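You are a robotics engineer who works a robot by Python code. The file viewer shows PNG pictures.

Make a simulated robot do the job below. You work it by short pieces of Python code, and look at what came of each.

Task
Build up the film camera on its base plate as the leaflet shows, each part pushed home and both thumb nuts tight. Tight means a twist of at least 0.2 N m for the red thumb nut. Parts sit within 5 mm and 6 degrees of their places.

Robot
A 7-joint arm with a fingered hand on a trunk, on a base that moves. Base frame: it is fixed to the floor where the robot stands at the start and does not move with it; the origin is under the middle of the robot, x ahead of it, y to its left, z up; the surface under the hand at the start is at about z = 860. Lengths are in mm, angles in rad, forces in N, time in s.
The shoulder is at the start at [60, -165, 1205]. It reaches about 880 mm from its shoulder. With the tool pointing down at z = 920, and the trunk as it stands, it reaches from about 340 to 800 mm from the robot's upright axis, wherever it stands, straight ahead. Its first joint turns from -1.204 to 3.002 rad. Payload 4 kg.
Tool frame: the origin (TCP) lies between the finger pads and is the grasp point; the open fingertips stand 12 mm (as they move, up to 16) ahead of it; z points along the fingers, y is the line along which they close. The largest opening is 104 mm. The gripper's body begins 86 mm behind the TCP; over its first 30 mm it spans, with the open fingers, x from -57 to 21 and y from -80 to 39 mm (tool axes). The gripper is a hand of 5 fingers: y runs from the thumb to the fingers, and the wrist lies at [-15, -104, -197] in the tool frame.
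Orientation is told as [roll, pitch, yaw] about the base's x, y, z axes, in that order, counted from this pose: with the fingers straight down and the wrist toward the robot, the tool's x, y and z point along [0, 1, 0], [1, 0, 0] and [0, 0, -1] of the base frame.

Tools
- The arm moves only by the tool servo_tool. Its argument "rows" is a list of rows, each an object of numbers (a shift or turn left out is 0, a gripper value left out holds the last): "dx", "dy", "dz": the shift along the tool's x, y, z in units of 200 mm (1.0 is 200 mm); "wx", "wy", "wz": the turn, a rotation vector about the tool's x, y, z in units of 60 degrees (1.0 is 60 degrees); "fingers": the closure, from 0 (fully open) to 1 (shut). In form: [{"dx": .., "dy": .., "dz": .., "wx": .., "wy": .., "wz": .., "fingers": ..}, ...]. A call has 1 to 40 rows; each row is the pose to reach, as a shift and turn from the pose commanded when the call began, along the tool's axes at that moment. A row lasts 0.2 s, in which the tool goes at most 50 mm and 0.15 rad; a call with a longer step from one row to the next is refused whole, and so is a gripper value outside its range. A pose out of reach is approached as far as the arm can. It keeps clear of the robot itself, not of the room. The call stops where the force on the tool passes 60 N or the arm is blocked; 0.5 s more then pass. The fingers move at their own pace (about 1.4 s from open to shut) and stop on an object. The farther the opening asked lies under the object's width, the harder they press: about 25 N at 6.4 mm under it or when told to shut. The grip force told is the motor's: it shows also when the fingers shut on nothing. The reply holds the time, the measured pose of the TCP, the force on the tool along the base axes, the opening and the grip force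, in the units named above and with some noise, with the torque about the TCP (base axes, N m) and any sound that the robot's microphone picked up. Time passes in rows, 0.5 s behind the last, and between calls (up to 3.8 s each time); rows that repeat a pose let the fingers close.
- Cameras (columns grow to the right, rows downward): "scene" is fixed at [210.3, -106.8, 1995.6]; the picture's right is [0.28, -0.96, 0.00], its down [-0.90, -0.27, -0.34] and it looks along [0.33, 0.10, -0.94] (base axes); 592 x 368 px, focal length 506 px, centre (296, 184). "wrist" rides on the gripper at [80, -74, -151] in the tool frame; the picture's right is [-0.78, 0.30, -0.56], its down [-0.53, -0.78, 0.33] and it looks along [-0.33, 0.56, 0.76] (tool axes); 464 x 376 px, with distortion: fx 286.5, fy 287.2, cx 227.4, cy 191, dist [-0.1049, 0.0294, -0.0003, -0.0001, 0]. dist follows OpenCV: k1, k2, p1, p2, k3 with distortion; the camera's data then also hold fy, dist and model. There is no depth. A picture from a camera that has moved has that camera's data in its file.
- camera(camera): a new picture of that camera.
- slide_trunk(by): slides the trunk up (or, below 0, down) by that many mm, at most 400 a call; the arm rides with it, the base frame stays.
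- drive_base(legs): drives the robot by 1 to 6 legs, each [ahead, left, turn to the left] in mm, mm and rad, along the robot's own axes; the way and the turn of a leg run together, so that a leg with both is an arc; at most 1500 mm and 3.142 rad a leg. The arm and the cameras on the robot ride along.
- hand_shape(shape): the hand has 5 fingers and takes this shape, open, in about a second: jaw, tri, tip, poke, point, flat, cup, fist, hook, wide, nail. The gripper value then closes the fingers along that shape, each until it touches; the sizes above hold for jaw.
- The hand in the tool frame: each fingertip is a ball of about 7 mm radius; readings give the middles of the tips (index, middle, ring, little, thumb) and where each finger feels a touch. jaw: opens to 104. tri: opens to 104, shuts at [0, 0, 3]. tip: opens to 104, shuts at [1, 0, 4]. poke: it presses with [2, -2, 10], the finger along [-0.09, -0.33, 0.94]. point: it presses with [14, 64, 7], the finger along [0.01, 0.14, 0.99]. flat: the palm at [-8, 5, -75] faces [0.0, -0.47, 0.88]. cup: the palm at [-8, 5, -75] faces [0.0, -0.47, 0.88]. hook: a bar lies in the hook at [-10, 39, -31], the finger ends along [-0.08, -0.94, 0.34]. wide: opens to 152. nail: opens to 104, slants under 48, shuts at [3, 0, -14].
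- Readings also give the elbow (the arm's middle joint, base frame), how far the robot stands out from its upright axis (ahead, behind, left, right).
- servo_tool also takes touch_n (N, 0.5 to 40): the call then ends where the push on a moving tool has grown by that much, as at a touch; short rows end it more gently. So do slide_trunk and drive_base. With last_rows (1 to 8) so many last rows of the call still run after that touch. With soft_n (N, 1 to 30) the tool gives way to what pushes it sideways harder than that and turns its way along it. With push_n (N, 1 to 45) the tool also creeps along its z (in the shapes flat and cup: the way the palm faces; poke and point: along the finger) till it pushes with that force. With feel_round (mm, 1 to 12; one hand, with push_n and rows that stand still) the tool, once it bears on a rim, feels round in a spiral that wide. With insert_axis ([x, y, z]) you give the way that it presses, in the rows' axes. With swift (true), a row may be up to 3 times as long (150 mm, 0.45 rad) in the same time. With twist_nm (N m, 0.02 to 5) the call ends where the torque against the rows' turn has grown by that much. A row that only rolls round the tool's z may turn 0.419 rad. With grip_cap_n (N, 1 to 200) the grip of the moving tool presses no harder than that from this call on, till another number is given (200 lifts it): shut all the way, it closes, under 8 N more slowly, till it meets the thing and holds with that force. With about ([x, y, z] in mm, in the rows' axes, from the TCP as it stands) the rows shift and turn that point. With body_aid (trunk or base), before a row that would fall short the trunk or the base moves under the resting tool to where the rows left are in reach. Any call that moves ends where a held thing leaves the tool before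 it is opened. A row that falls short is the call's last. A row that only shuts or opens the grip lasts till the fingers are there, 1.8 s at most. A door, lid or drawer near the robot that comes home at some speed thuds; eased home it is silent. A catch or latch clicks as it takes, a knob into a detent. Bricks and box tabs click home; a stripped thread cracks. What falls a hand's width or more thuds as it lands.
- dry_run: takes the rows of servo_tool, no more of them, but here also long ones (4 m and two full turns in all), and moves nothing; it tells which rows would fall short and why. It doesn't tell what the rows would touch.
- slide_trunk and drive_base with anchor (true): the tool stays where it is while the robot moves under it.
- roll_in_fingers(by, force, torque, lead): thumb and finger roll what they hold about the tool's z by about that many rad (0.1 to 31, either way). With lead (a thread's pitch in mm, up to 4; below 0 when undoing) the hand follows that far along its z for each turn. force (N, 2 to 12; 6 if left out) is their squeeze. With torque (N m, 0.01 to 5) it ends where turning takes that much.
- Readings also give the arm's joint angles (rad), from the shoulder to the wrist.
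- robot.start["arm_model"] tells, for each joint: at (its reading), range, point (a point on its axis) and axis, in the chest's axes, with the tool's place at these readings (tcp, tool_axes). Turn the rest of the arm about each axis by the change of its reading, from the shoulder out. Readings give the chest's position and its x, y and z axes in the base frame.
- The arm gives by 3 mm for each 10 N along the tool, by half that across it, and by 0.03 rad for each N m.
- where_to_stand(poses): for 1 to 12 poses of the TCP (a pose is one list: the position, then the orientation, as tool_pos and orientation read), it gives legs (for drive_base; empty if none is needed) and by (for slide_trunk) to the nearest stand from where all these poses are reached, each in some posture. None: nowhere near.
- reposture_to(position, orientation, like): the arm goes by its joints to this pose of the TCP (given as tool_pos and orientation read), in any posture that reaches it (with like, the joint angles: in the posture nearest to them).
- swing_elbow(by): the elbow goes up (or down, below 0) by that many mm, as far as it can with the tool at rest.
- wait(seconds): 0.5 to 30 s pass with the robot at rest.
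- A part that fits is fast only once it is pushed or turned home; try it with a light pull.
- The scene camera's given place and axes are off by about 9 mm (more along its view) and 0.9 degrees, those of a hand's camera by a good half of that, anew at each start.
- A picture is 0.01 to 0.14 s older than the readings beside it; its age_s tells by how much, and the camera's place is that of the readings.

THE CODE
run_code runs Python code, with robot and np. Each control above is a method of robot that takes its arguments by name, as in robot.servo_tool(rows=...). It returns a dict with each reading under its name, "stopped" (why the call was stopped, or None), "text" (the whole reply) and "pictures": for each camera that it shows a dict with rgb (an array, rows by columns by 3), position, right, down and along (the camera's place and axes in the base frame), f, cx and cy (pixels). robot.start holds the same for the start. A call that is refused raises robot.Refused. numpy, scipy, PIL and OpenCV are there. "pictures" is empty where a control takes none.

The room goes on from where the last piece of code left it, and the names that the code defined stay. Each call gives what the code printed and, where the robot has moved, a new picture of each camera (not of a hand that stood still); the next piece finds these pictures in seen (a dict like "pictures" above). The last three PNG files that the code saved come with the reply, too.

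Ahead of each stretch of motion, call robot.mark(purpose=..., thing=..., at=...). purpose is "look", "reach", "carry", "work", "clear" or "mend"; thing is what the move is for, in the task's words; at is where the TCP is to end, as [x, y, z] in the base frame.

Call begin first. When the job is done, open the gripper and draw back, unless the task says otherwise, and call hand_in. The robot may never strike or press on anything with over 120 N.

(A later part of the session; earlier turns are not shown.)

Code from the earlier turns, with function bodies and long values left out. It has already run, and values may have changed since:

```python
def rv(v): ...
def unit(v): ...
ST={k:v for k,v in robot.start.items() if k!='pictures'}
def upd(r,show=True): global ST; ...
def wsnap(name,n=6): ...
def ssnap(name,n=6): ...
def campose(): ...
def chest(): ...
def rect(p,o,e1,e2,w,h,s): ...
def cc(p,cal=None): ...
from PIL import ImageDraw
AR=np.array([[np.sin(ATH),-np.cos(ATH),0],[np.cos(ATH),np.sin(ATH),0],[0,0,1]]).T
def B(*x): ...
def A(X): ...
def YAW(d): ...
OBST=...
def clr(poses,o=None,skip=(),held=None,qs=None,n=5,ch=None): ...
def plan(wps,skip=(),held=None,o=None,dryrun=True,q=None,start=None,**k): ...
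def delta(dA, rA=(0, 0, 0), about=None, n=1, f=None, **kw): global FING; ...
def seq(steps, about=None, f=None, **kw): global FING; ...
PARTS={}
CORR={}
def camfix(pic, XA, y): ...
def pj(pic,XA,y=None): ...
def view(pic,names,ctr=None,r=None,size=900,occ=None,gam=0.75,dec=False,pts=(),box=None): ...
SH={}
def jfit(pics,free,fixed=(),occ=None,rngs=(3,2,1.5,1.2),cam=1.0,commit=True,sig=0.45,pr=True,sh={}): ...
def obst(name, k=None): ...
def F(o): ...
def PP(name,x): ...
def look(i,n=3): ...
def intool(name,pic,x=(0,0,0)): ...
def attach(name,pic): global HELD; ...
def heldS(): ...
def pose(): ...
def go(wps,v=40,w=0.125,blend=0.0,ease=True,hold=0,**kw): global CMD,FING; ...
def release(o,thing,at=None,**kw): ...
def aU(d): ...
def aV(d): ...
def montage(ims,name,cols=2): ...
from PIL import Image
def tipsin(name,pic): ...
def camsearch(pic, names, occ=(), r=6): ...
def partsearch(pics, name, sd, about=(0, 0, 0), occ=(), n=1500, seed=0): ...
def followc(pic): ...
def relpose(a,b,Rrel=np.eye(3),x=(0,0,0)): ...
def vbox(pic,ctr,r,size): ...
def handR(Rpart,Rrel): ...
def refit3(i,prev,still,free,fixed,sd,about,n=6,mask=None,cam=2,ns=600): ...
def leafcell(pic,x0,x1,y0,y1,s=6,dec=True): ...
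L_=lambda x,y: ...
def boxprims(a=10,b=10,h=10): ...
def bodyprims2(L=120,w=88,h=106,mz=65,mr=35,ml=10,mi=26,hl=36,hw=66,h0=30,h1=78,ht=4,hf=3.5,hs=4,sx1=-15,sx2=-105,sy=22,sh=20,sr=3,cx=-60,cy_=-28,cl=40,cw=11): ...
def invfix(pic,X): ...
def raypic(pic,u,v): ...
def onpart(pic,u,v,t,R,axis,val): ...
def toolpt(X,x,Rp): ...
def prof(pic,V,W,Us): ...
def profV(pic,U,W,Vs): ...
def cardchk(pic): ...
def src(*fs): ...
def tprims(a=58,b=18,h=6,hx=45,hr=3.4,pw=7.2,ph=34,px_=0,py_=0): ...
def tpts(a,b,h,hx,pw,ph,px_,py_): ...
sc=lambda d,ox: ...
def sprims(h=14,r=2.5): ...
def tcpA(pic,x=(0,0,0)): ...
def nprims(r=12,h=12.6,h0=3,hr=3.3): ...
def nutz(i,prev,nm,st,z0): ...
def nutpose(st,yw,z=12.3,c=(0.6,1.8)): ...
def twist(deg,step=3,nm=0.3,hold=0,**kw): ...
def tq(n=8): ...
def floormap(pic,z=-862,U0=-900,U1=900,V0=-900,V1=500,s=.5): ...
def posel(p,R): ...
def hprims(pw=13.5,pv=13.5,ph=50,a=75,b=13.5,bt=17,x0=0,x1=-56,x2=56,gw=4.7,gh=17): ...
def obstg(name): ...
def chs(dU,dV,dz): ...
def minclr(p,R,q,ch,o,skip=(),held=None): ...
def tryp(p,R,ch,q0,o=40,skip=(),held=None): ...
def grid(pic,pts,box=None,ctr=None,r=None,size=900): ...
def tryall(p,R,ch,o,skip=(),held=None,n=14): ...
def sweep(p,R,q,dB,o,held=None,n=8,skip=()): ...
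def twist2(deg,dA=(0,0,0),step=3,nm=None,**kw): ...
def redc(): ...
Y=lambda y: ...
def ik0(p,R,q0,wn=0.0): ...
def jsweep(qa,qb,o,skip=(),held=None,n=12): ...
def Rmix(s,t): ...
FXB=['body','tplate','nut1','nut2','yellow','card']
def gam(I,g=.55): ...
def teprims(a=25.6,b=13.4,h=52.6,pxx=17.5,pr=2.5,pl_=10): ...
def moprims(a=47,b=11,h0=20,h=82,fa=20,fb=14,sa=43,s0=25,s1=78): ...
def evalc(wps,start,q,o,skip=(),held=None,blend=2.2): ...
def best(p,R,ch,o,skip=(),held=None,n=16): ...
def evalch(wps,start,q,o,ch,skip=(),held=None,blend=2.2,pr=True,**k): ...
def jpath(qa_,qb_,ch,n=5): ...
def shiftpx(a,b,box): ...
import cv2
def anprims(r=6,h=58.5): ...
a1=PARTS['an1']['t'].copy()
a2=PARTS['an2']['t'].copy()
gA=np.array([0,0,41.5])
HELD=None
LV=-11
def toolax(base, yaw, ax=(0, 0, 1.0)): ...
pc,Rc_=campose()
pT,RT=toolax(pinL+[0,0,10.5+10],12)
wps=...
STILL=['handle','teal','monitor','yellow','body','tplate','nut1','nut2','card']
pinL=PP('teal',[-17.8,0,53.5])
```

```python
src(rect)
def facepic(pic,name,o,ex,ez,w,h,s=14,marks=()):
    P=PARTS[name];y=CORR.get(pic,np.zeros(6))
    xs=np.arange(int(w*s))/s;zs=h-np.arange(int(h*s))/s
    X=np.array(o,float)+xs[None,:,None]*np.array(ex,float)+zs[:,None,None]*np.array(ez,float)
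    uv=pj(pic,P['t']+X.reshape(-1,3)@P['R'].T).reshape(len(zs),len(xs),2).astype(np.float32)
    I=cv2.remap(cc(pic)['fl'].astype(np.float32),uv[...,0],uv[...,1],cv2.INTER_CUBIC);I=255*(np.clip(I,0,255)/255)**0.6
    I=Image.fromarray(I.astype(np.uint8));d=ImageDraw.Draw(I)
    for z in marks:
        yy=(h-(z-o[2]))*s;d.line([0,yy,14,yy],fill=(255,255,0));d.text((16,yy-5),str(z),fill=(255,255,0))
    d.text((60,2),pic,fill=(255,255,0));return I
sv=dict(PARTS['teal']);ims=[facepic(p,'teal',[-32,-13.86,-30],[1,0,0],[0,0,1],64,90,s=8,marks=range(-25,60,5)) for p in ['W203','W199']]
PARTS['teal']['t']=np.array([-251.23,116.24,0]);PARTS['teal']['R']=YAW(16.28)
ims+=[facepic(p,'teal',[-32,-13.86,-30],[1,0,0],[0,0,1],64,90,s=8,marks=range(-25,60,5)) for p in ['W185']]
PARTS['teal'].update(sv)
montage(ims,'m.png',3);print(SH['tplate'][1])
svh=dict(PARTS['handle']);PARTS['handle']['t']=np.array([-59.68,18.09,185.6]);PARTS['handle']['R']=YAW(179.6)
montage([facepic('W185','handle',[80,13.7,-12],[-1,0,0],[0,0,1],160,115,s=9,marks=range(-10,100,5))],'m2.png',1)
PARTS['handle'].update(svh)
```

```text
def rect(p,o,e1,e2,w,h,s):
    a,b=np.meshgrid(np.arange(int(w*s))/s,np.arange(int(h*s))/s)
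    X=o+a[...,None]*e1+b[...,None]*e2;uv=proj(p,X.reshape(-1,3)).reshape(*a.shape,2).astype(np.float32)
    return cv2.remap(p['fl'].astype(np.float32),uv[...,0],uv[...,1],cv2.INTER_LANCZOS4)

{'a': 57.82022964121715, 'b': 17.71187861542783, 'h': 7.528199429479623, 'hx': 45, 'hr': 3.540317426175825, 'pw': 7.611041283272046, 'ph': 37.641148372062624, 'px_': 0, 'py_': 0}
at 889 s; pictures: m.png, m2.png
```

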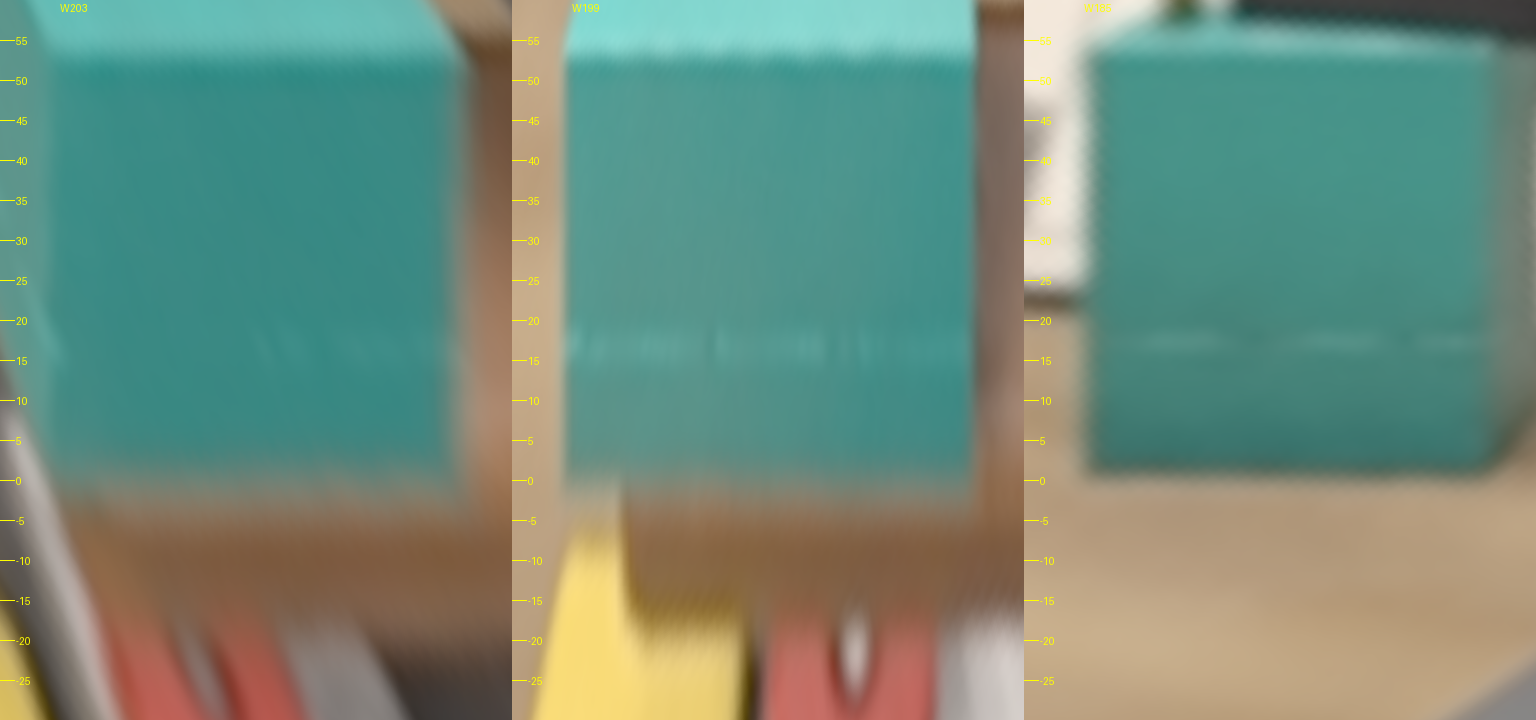

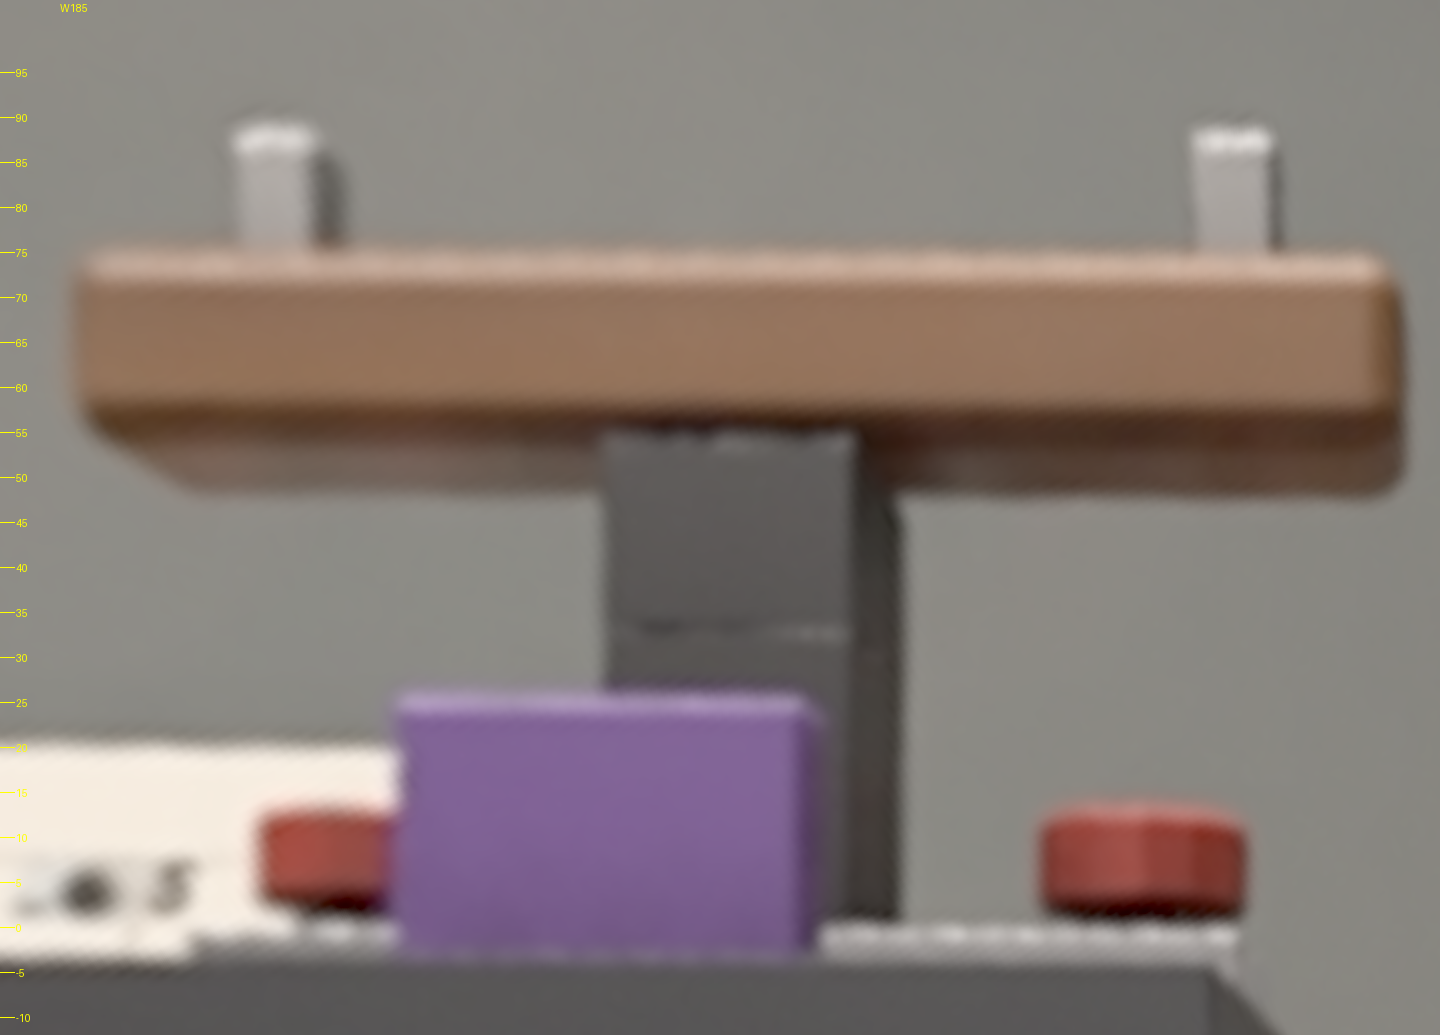

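```python
PARTS['an1']['t']=(PARTS['an1']['t']+np.array([-131.15,18.64,335.44]))/2;PARTS['an1']['R']=aU(-0.5)@YAW(74.5)
attach('an1','W203')
r=delta([-1.5,-0.25,-4.5],[0.3,0,0],about=PARTS['an1']['t'],n=2,touch_n=2)
wsnap('W204',6);CORR['W204']=CORR['W203'].copy()
followc('W204');camsearch('W204',STILL,['an1'],r=2.5);jfit(['W204'],{'teal':[.01]*6},fixed=['monitor','handle'],occ=['an1'],cam=2,pr=False);followc('W204');relpose('an1','teal')
jfit(['W204'],{'an1':[.6,.6,.3,1,1,.01]},fixed=['teal','monitor','handle'],cam=2)
relpose('an1','teal');tipsin('an1','W204')
montage([view('W204',['an1']+STILL,box=(160,225,260,300),size=1200,gam=.6,dec=True)],'m.png',1)
```

```text
held an1 at [ 5.66  1.46 42.58] rot off deg [ 2.88 10.75 27.83]
t 890.1 pos [509.0, 95.7, 1238.0] ori [-10.94  -0.34  23.43] F [0.3, 0.3, -1.0] T [-0.02, -0.03, -0.01] open 5.2 grip 9.9 | stop: None 
  moved [ 0.47 -1.74 -5.67] [ 0.33  0.14 -0.09] nowA [-133.53   14.05  375.17] FA [-0.24  0.35 -1.  ] TA [0.03, -0.03, -0.01]
camsearch W204 [-0.7 -2.7  2.   0.2 -0.  -0.3] score 4.71
  an1 in teal [-16.94, -0.02, 67.34] rot err [0.11, 0.49, 74.95]
an1 t [-131.49, 18.81, 331.14] rot [-0.55, -0.41, 74.45] sd [0.24, 0.25, 0.28, 0.3, 0.3, 0.01]
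   [('W204', 'an1', 38, 0.17), ('W204', 'teal', 117, 0.16), ('W204', 'monitor', 79, 0.28), ('W204', 'handle', 110, 0.14)]
   cam {'W204': [-0.39, -2.15, 0.53, 0.15, -0.07, -0.31]}
  an1 in teal [-16.67, 0.3, 67.36] rot err [-0.44, -0.16, 74.95]
tips in an1 [[-1.7, 10.4, 38.6], [10.1, -2.2, 41.6], [-11.7, -2.8, 40.5]] touch [[-1.0, 5.8, 39.1], [6.8, -1.1, 41.2], [-6.4, -3.3, 40.4]]
at 890 s; pictures: scene, wrist, m.png
```

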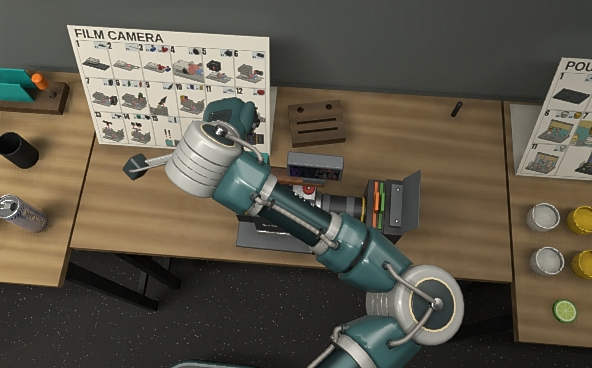

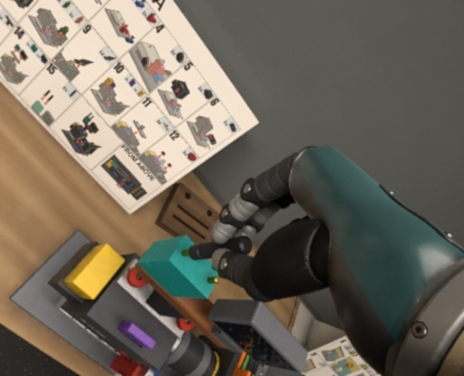

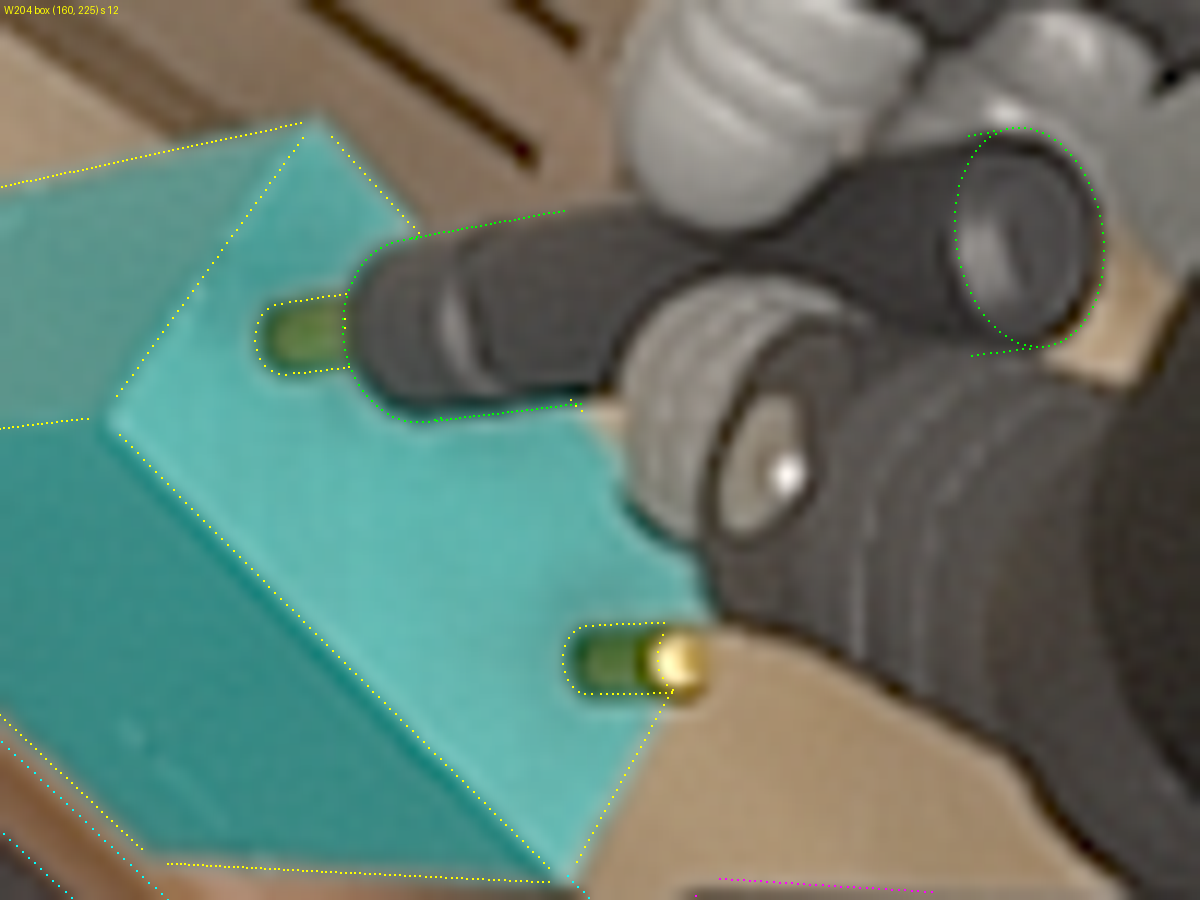

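```python
PARTS['an1']['t']=PARTS['an1']['t']+[-0.13,-0.15,0];attach('an1','W204')
st=[([-1.0,-0.1,-z],[0,0,0]) for z in (1,2.5,4.5,6.5,9,11.5,14,16,18)]
r=seq(st,touch_n=2.5);print(ST.get('touch'))
wsnap('W205',6);CORR['W205']=CORR['W204'].copy()
followc('W205');camsearch('W205',STILL,['an1'],r=2.5);jfit(['W205'],{'teal':[.01]*6},fixed=['monitor','handle'],occ=['an1'],cam=2,pr=False);followc('W205');relpose('an1','teal')
jfit(['W205'],{'an1':[.6,.6,1,1,1,.01]},fixed=['teal','monitor','handle'],cam=2)
relpose('an1','teal');tipsin('an1','W205')
montage([view('W205',['an1']+STILL,box=(160,225,260,300),size=1200,gam=.6,dec=True)],'m.png',1)
```

```text
held an1 at [ 5.39  1.67 42.85] rot off deg [ 2.91  9.93 27.84]
t 892.3 pos [509.1, 96.8, 1226.3] ori [-10.94  -0.34  23.43] F [-0.4, 0.9, 0.7] T [0.02, 0.01, 0.02] open 2.9 grip 9.9 | stop: stopped in row 8: the force on the tool changed by as much as was asked; the commanded pose now lies on the row's line, as far along as the tool got {'heard': 'snap', 'stopped in row 8': "the force on the tool changed by as much as was asked; the commanded pose now lies on the row's line, as far along as the tool got"}
  moved [ -3.15   1.72 -11.3 ] [0.03 0.04 0.02] nowA [-136.68   15.77  363.87] FA [-0.96 -0.22  0.7 ] TA [-0.01, 0.02, 0.02]
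[[3.3, 5.1, 4.4], [-7.4, 6.6, 3.6], None, None, [-1.1, -3.4, 3.3]]
camsearch W205 [-2.3 -0.5  0.1  0.2 -0.1 -0.3] score 4.50
  an1 in teal [-17.06, -0.03, 54.04] rot err [-0.57, -0.2, 75.94]
an1 t [-132.03, 19.06, 317.96] rot [-0.36, 0.2, 75.44] sd [0.31, 0.34, 0.6, 0.32, 0.32, 0.01]
   [('W205', 'an1', 40, 0.11), ('W205', 'teal', 103, 0.16), ('W205', 'monitor', 78, 0.22), ('W205', 'handle', 120, 0.13)]
   cam {'W205': [-4.68, 1.2, 2.58, 0.26, 0.07, -1.29]}
  an1 in teal [-17.26, 0.52, 54.18] rot err [-0.25, 0.46, 75.94]
tips in an1 [[-2.2, 11.1, 37.4], [11.3, -1.8, 40.7], [-11.7, -3.9, 39.5]] touch [[-0.2, 5.8, 38.1], [6.0, -2.7, 40.9], [-5.8, -1.9, 39.9]]
at 892 s; pictures: scene, wrist, m.png
```

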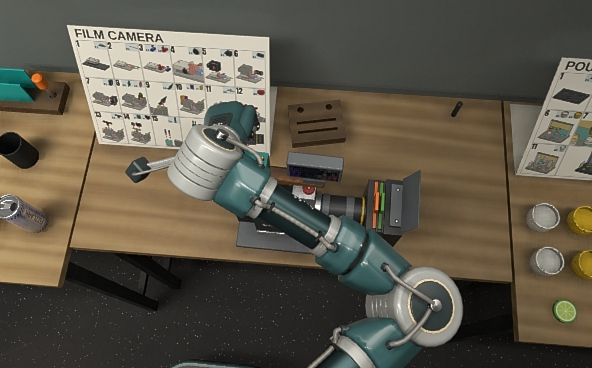

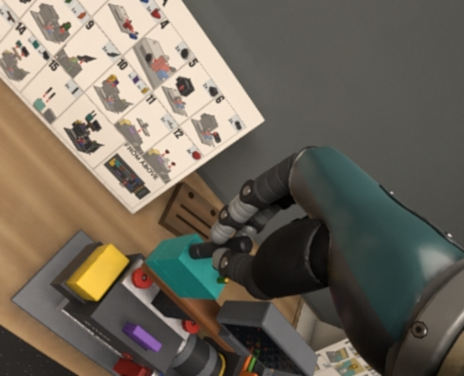

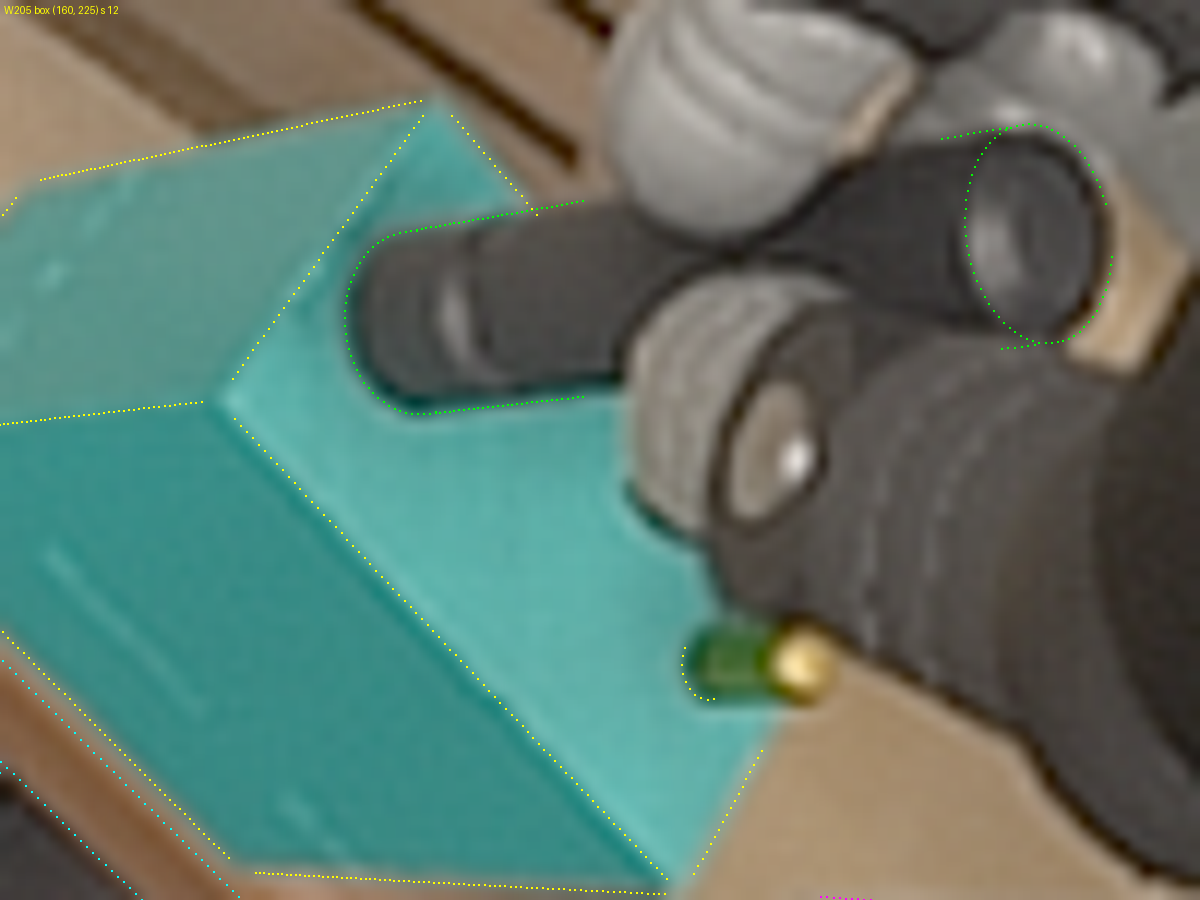

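```python
HELD=None
PARTS['an1']['t']=PP('teal',[-17.8,0,53.5]);PARTS['an1']['R']=np.eye(3);obst('teal');obst('monitor');obst('an1');pinR=PP('teal',[17.8,0,53.5])
OBST['ant2'][:2]=a2[:2]
qh=np.array([0.95,0.3,-1.2,1.0,0.4,-1.0,1.0]);qh2=np.array([1.9,0.7,-1.25,2.05,0.83,-1.59,1.03])
def sm(x): return None if x is None else (x[0].round(2).tolist(),round(float(x[1].min()),2),(int(x[2][0]),)+x[2][1:],x[3].round().tolist())
for dU,dV in [(260,170),(300,160),(300,185),(340,150)]:
    ch=chs(dU,dV,0);print('== stand',dU,dV)
    for yaw in (-30,-15,0,15):
        print(' pick',yaw,sm(tryp(B(a2+gA),Y(yaw),ch,qh,28,['ant2','table'])))
    for yaw in (0,20,40,60):
        print(' place',yaw,sm(tryp(B(pinR+gA),Y(yaw),ch,qh2,20,['table','teal#2'])))
```

```text
== stand 260 170
 pick -30 ([0.83, 0.66, -1.07, 1.02, 0.48, -0.89, 1.11], 0.99, (2, 'wall', 2), [352.0, -81.0, 341.0])
 pick -15 ([0.84, 0.71, -1.11, 1.02, 0.67, -0.72, 0.79], 0.99, (0, 'wall', 2), [366.0, -87.0, 350.0])
 pick 0 ([0.88, 0.74, -1.19, 0.97, 1.0, -0.57, 0.34], 0.93, (1, 'wall', 2), [374.0, -85.0, 361.0])
 pick 15 ([0.91, 0.73, -1.21, 0.85, 1.46, -0.55, -0.3], 0.82, (0, 'wall', 16), [370.0, -79.0, 366.0])
 place 0 ([1.77, 0.22, -1.6, 2.26, 1.15, -1.74, 2.01], 0.25, (15, 'an1#0', 0), [212.0, 37.0, 590.0])
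 place 20 ([1.66, 0.35, -1.52, 2.32, 1.04, -1.6, 1.61], 0.2, (8, 'an1#0', 0), [255.0, 32.0, 555.0])
 place 40 ([1.57, 0.47, -1.45, 2.32, 1.06, -1.4, 1.19], 0.19, (1, 'an1#0', 1), [293.0, 20.0, 526.0])
 place 60 ([1.51, 0.55, -1.4, 2.27, 1.21, -1.21, 0.72], 0.24, (-7, 'an1#0', 1), [317.0, 8.0, 510.0])
== stand 300 160
 pick -30 ([0.84, 0.58, -1.08, 1.01, 0.44, -0.94, 1.16], 0.98, (2, 'wall', 2), [370.0, -77.0, 336.0])
 pick -15 ([0.85, 0.64, -1.12, 1.02, 0.6, -0.77, 0.86], 0.99, (0, 'wall', 2), [387.0, -84.0, 343.0])
 pick 0 ([0.88, 0.68, -1.18, 0.98, 0.89, -0.62, 0.45], 0.95, (1, 'wall', 2), [396.0, -84.0, 354.0])
 pick 15 ([0.92, 0.68, -1.23, 0.88, 1.33, -0.55, -0.14], 0.85, (0, 'wall', 16), [396.0, -78.0, 363.0])
 place 0 ([1.76, 0.11, -1.6, 2.13, 1.14, -1.74, 1.99], 0.27, (15, 'an1#0', 0), [215.0, 31.0, 588.0])
 place 20 ([1.67, 0.23, -1.53, 2.2, 1.03, -1.59, 1.61], 0.32, (8, 'an1#0', 0), [256.0, 31.0, 557.0])
 place 40 ([1.58, 0.34, -1.47, 2.21, 1.04, -1.4, 1.2], 0.3, (1, 'an1#0', 1), [292.0, 24.0, 530.0])
 place 60 ([1.53, 0.42, -1.42, 2.16, 1.18, -1.21, 0.75], 0.35, (-7, 'an1#0', 1), [317.0, 16.0, 514.0])
== stand 300 185
 pick -30 ([0.79, 0.65, -1.08, 1.15, 0.41, -0.99, 1.22], 1.02, (2, 'wall', 2), [390.0, -71.0, 334.0])
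 pick -15 ([0.8, 0.71, -1.12, 1.16, 0.55, -0.8, 0.94], 1.11, (0, 'wall', 2), [406.0, -78.0, 343.0])
 pick 0 ([0.83, 0.75, -1.18, 1.12, 0.81, -0.64, 0.55], 1.09, (1, 'wall', 2), [417.0, -79.0, 355.0])
 pick 15 ([0.89, 0.77, -1.26, 1.04, 1.24, -0.53, 0.0], 1.0, (0, 'wall', 16), [419.0, -72.0, 367.0])
 place 0 ([1.81, 0.08, -1.62, 2.18, 1.19, -1.74, 2.08], 0.26, (15, 'an1#0', 0), [203.0, 53.0, 602.0])
 place 20 ([1.7, 0.2, -1.55, 2.25, 1.06, -1.62, 1.7], 0.26, (8, 'an1#0', 0), [245.0, 56.0, 567.0])
 place 40 ([1.6, 0.32, -1.48, 2.27, 1.04, -1.43, 1.29], 0.24, (1, 'an1#0', 1), [285.0, 51.0, 536.0])
 place 60 ([1.54, 0.4, -1.43, 2.23, 1.16, -1.24, 0.84], 0.28, (-7, 'an1#0', 1), [313.0, 43.0, 516.0])
== stand 340 150
 pick -30 ([0.87, 0.5, -1.1, 0.98, 0.4, -0.98, 1.19], 0.9, (2, 'wall', 2), [386.0, -73.0, 332.0])
 pick -15 ([0.87, 0.56, -1.12, 1.0, 0.54, -0.81, 0.91], 0.97, (0, 'wall', 2), [404.0, -81.0, 338.0])
 pick 0 ([0.89, 0.61, -1.17, 0.97, 0.8, -0.66, 0.53], 0.94, (1, 'wall', 2), [416.0, -82.0, 347.0])
 pick 15 ([0.94, 0.61, -1.23, 0.89, 1.21, -0.57, -0.01], 0.85, (0, 'wall', 16), [418.0, -76.0, 358.0])
 place 0 ([1.75, 0.01, -1.6, 1.99, 1.13, -1.73, 1.96], 0.27, (15, 'an1#0', 0), [219.0, 22.0, 583.0])
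 place 20 ([1.67, 0.12, -1.54, 2.07, 1.03, -1.58, 1.6], 0.42, (8, 'an1#0', 0), [257.0, 25.0, 557.0])
 place 40 ([1.59, 0.22, -1.48, 2.09, 1.03, -1.39, 1.2], 0.43, (1, 'an1#0', 1), [292.0, 23.0, 532.0])
 place 60 ([1.54, 0.29, -1.44, 2.05, 1.17, -1.21, 0.76], 0.46, (-7, 'an1#0', 1), [317.0, 18.0, 517.0])
at 892 s; pictures: none, as the robot has not moved
```

```python
print(OBST['wall'],OBST['table'])
pts=[[u,v,0] for u in (290,320,350) for v in (350,355,360,365,370)]
montage([view('W156',[],ctr=[320,345,0],r=70,size=700,pts=pts),view('W157',[],ctr=[320,345,0],r=60,size=700,pts=pts),view('S193',[],ctr=[320,345,0],r=70,size=700,pts=pts)],'m.png',3)
ch=chs(300,160,0)
for b in (8,12,16):
    for yaw in (-30,-15,0):
        print(' pick',b,yaw,sm(tryp(B(a2+gA),handR(YAW(yaw),aU(b)),ch,qh,26,['ant2','table'])))
    for yaw in (-15,0,15):
        print(' place',b,yaw,sm(tryp(B(pinR+gA),handR(YAW(yaw),aU(b)),ch,qh2,20,['table','teal#2'])))
```

```text
[   0.   455.5    1.  3000.   200.  -100.   900. ] [ -50.   134.5    2.3 3000.   440.   -30.     0. ]
montage scaled by 0.976
 pick 8 -30 ([0.79, 0.61, -1.11, 1.1, 0.22, -0.93, 1.34], 1.01, (7, 'wall', 2), [377.0, -90.0, 327.0])
 pick 8 -15 ([0.79, 0.68, -1.13, 1.12, 0.35, -0.7, 1.09], 1.08, (6, 'wall', 2), [398.0, -101.0, 336.0])
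 pick 8 0 ([0.83, 0.73, -1.2, 1.08, 0.65, -0.48, 0.7], 1.04, (7, 'wall', 2), [411.0, -102.0, 350.0])
 place 8 -15 ([1.93, -0.05, -1.74, 2.08, 1.25, -1.8, 2.36], 0.21, (19, 'an1#0', 17), [160.0, 15.0, 640.0])
 place 8 0 ([1.79, 0.07, -1.66, 2.19, 1.03, -1.8, 2.09], 0.21, (15, 'an1#0', 0), [200.0, 30.0, 595.0])
 place 8 15 ([1.69, 0.19, -1.6, 2.26, 0.89, -1.69, 1.8], 0.25, (10, 'an1#0', 0), [240.0, 33.0, 563.0])
 pick 12 -30 ([0.77, 0.61, -1.11, 1.13, 0.11, -0.92, 1.43], 1.01, (9, 'wall', 2), [379.0, -96.0, 322.0])
 pick 12 -15 ([0.75, 0.69, -1.12, 1.15, 0.21, -0.68, 1.2], 1.09, (8, 'wall', 2), [401.0, -109.0, 331.0])
 pick 12 0 ([0.79, 0.75, -1.19, 1.11, 0.48, -0.43, 0.84], 1.08, (10, 'wall', 2), [415.0, -111.0, 345.0])
 place 12 -15 ([1.97, -0.09, -1.78, 2.1, 1.23, -1.81, 2.41], 0.19, (19, 'an1#0', 17), [146.0, 9.0, 650.0])
 place 12 0 ([1.8, 0.04, -1.69, 2.21, 0.98, -1.83, 2.14], 0.18, (15, 'an1#0', 0), [191.0, 29.0, 600.0])
 place 12 15 ([1.68, 0.18, -1.62, 2.3, 0.81, -1.72, 1.84], 0.21, (10, 'an1#0', 0), [237.0, 33.0, 561.0])
 pick 16 -30 ([0.74, 0.61, -1.12, 1.15, -0.01, -0.93, 1.51], 1.01, (12, 'wall', 2), [379.0, -102.0, 317.0])
 pick 16 -15 ([0.72, 0.7, -1.11, 1.18, 0.06, -0.66, 1.32], 1.1, (11, 'wall', 2), [402.0, -117.0, 325.0])
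 pick 16 0 ([0.74, 0.75, -1.15, 1.13, 0.29, -0.38, 1.0], 1.1, (13, 'wall', 2), [417.0, -121.0, 337.0])
 place 16 -15 ([2.0, -0.14, -1.82, 2.11, 1.22, -1.83, 2.46], 0.18, (19, 'an1#0', 17), [132.0, 2.0, 659.0])
 place 16 0 ([1.83, 0.01, -1.74, 2.23, 0.94, -1.85, 2.19], 0.16, (15, 'an1#0', 0), [180.0, 26.0, 608.0])
 place 16 15 ([1.67, 0.16, -1.65, 2.33, 0.72, -1.76, 1.87], 0.18, (10, 'an1#0', 0), [232.0, 34.0, 557.0])
at 892 s; pictures: m.png
```

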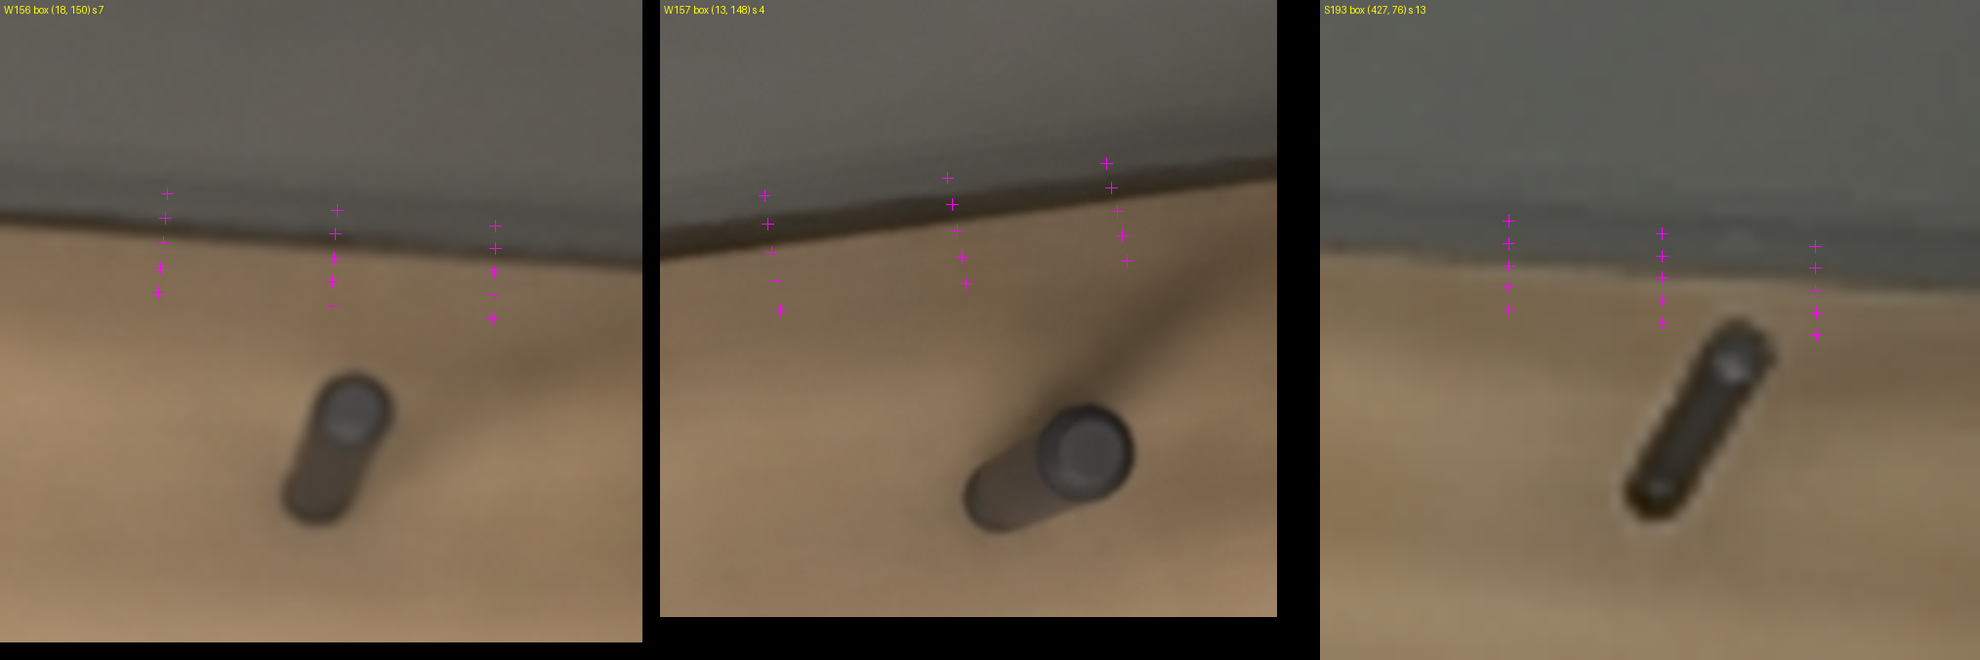

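```python
OBST['wall'][1]=459.5
pc,Rc_=campose()
release(26,'first antenna',at=pc+AR@[0,0,50],grip_cap_n=8)
print(np.array(ST['force'])@AR,ST.get('touch'))
wsnap('W206',5);CORR['W206']=CORR['W204'].copy();camsearch('W206',STILL+['an1'],[],r=4)
jfit(['W206'],{'an1':[.6,.6,1,1,1,.01],'teal':[1.5,1,1,1,1.5,1]},fixed=FXB,occ=['handle','monitor'],cam=2);relpose('an1','teal');tipsin('an1','W206')
pc,Rc_=campose()
wps=[(pc+AR@[0,0,38],Rc_,None,18),(pc+AR@[0,0,55],Y(-5),None,20)]
ps,qs=plan(wps,o=26,blend=1.2)
sweep(ps[-1][0],ps[-1][1],qs[-1],[300,160,0],26)
montage([view('W206',['an1']+STILL,box=(130,205,280,320),size=1200,gam=.6,dec=True)],'m.png',1)
```

```text
t 894.0 pos [508.7, 96.9, 1225.5] ori [-10.94  -0.34  23.43] F [-0.5, 0.3, 1.0] T [-0.03, 0.01, -0.01] open 26.1 grip 0.1 | stop: None 
  tips [[8.3, 20.2, 3.9], [-9.2, 19.7, 4.0], [-25.2, -6.8, -56.4], [-36.5, -7.2, -61.5], [0.2, -21.4, 3.3]]
[-0.39 -0.43  1.  ] None
camsearch W206 [-2.  -0.9  0.1  0.2 -0.1 -0.3] score 4.53
an1 t [-132.95, 19.64, 318.13] rot [0.61, -0.81, 0.0] sd [0.38, 0.39, 0.65, 0.55, 0.5, 0.01]
teal t [-115.26, 19.36, 264.3] rot [0.26, -0.09, -1.32] sd [0.36, 0.28, 0.66, 0.19, 0.28, 0.22]
   [('W206', 'an1', 59, 0.11), ('W206', 'teal', 95, 0.15), ('W206', 'body', 195, 0.18), ('W206', 'tplate', 67, 0.14), ('W206', 'nut1', 26, 0.23), ('W206', 'nut2', 19, 0.26), ('W206', 'yellow', 54, 0.38), ('W206', 'card', 37, 0.47)]
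   cam {'W206': [-1.15, -0.79, 1.19, 0.06, 0.08, -0.35]}
  an1 in teal [-17.6, 0.11, 53.86] rot err [0.36, -0.71, 1.32]
tips in an1 [[-12.9, 15.4, 38.3], [4.0, 18.7, 41.2], [3.7, -23.5, 40.4]] touch []
rows 7 err 0.0 q [1.41, 0.83, -1.08, 2.02, 1.02, -1.7, 1.11] margin [1.55, 1.23, 1.48, 0.45, 1.84, 0.31, 1.9] elbowA [ 137.06 -221.63  495.12]
clear: [('an1#0', 4, 'row0', 's5'), ('teal#1', 32, 'row0', 's0'), ('teal#0', 39, 'row0', 's0'), ('teal#2', 44, 'row0', 's5'), ('monitor#0', 74, 'row0', 's5')]
every row is in reach

sweep [(33, 'an1#0', 5), (44, 'an1#0', 17), (66, 'monitor#0', 17), (72, 'monitor#0', 17), (85, 'monitor#0', 17), (106, 'monitor#0', 17), (141, 'monitor#0', 17), (140, 'wall', 2)] elbow end [437. -62. 495.]
at 894 s; pictures: scene, wrist, m.png
```

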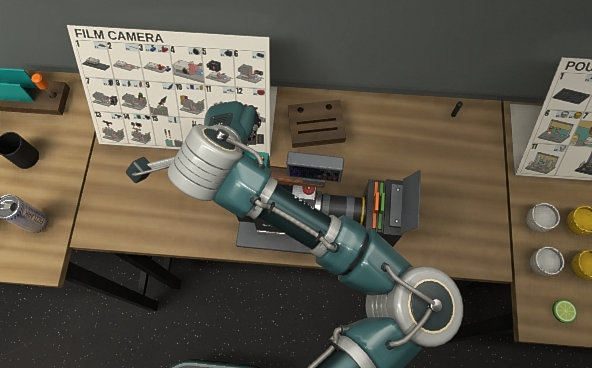

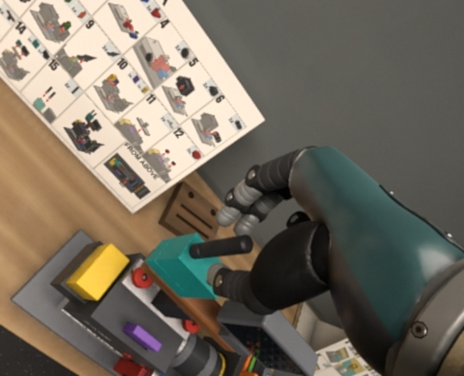

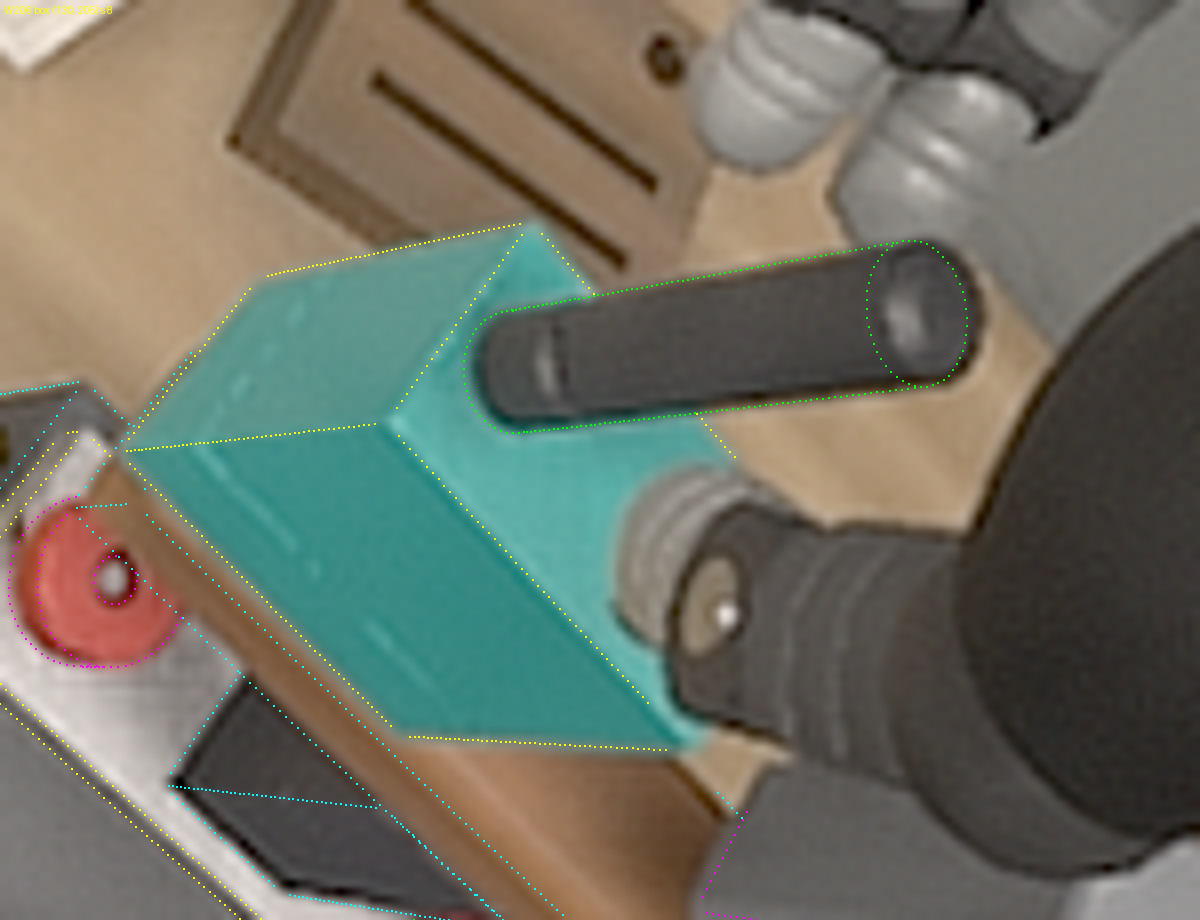

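```python
wps=[(pc+AR@[0,0,52],Rc_,None,20)]
r=go(wps,blend=1.2,touch_n=4)
p_,R_=pose()
if not r['stopped'] and A(p_)[2]>408:
    Rg=Y(-35);pg=B(a2+gA)
    robot.mark(purpose='reach',thing='second antenna',at=pg.round().tolist())
    sweep(p_,R_,np.array(ST['joint angles']),[300,160,0],26)
    r=upd(robot.drive_base(legs=[[160,-300,0]]));CMD=None;print(r['stopped'],A(pose()[0]),ST['robot x, y, heading'])
    pre=pg+AR@[0,-8,42]
    wps=[(B([290,255,260]),Y(-20)),(pre+AR@[0,-8,40],Rg),(pre,Rg,F(26),25)]
    ps,qs=plan(wps,o=26,blend=2.0)
    ps2,qs2=evalch([(pg,Rg)],(pre,Rg),qs[-1],24,chest(),skip=['ant2','table']);clr(ps2,o=24,qs=qs2,skip=['ant2'])
```

```text
t 896.5 pos [506.0, 96.6, 1276.6] ori [-10.94  -0.34  23.43] F [0.1, -0.3, 0.3] T [0.01, 0.0, -0.02] open 26.2 grip 0.0 | stop: None 
  atA [-135.74   13.39  414.82] errA [-0.24 -1.86 -0.05] [-0.01 -0.03  0.08] FA [0.31 0.04 0.3 ] q [1.361, 0.789, -1.026, 2.042, 0.97, -1.712, 0.761]
sweep [(29, 'an1#0', 0), (43, 'an1#0', 0), (62, 'monitor#0', 17), (69, 'monitor#0', 17), (81, 'monitor#0', 17), (106, 'monitor#0', 17), (142, 'monitor#0', 17), (143, 'wall', 7)] elbow end [427. -54. 482.]
t 899.5 pos [723.3, -162.2, 1277.3] ori [-11.    -0.17  23.66] F [0.5, -0.3, -0.6] T [-0.02, -0.02, 0.04] open 26.2 grip 0.1 | stop: None 
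None [160.25 175.92 415.14] [169.1, -138.8, 0.2]
rows 13 err 0.0 q [0.93, 0.68, -1.19, 1.17, 0.5, -1.09, 1.31] margin [1.61, 1.08, 1.37, 0.48, 1.9, 0.33, 1.7] elbowA [393.17 -74.42 363.62]
clear: [('ant2', 12, 'row12', 's0'), ('wall', 16, 'row12', 's2'), ('table', 72, 'row12', 's0'), ('lf2_10', 76, 'row10', 's16'), ('lf2_11', 78, 'row9', 's16')]
every row is in reach

    rows 4 err 0 q [0.9, 0.59, -1.2, 1.0, 0.47, -0.98, 1.3] mg [2.04, 0.99, 1.36, 0.97, 2.37, 0.94, 1.7] dqmax 0.06 el [369.0, -67.0, 348.0] (9, 'wall', 2, 3) end (9, 'wall', 2)
clear: [('wall', 8, 'row3', 's2'), ('table', 30, 'row3', 's0'), ('lf2_9', 80, 'row0', 's16'), ('lf2_10', 82, 'row0', 's16'), ('lf2_8', 83, 'row0', 's16')]
at 900 s; pictures: scene, wrist
```

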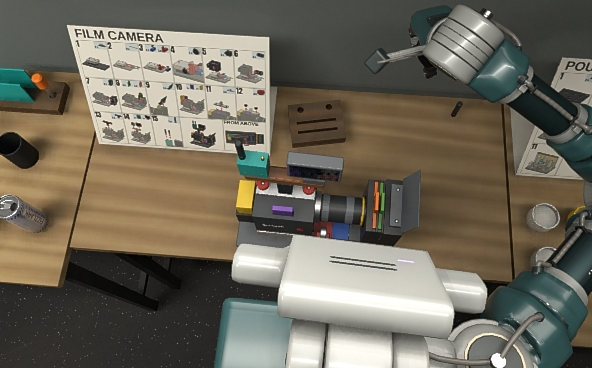

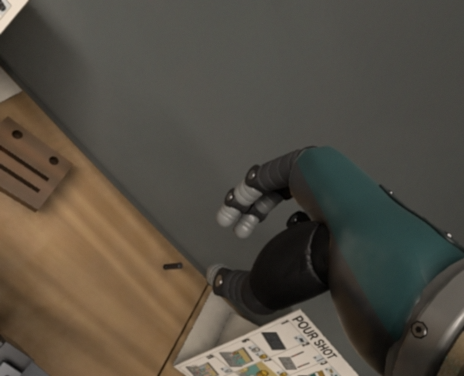

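```python
ssnap('S207',5);CORR['S207']=CORR['S200'].copy()
r=go(wps,blend=2.0);print('elbow',A(np.array(ST['elbow'])))
wsnap('W208',5);CORR['W208']=np.array([0,0,0,0,0,0.])
camsearch('W208',['an2'],[],r=6)
jfit(['W208'],{'an2':[.01]*6},fixed=[],cam=2);tipsin('an2','W208');print(intool('an2','W208',(0,0,39))[0])
pts=[[u,v,0] for u in (290,320,350) for v in (360,370,380)]
montage([view('W208',['an2'],size=928,pts=pts),view('W208',['an2'],box=(155,200,265,300),size=770,gam=.55)],'m.png',2)
```

```text
t 902.5 pos [880.8, -291.9, 945.8] ori [ -0.11   0.17 -23.89] F [0.6, -0.4, 0.3] T [0.02, 0.0, 0.05] open 26.2 grip 0.0 | stop: None 
  atA [317.6  305.48  83.84] errA [-1.85  0.7   0.34] [-0.22  0.1  -0.12] FA [0.51 0.51 0.3 ] q [0.885, 0.658, -1.107, 1.187, 0.452, -1.121, 1.271]
elbow [390.13 -77.91 351.7 ]
camsearch W208 [ 0.6 -0.2  0.3  0.   0.   0. ] score 5.41
an2 t [319.45, 312.78, 0.0] rot [0.0, -0.0, 0.0] sd [0.01, 0.01, 0.01, 0.01, 0.01, 0.01]
   [('W208', 'an2', 57, 0.1)]
   cam {'W208': [0.81, -0.04, -0.55, -0.0, 0.05, -0.03]}
tips in an2 [[1.9, 13.6, 81.3], [15.9, 3.1, 81.3], [-15.4, -25.1, 82.1]] touch []
[ 2.06  8.2  46.3 ]
at 903 s; pictures: scene, wrist, m.png
```

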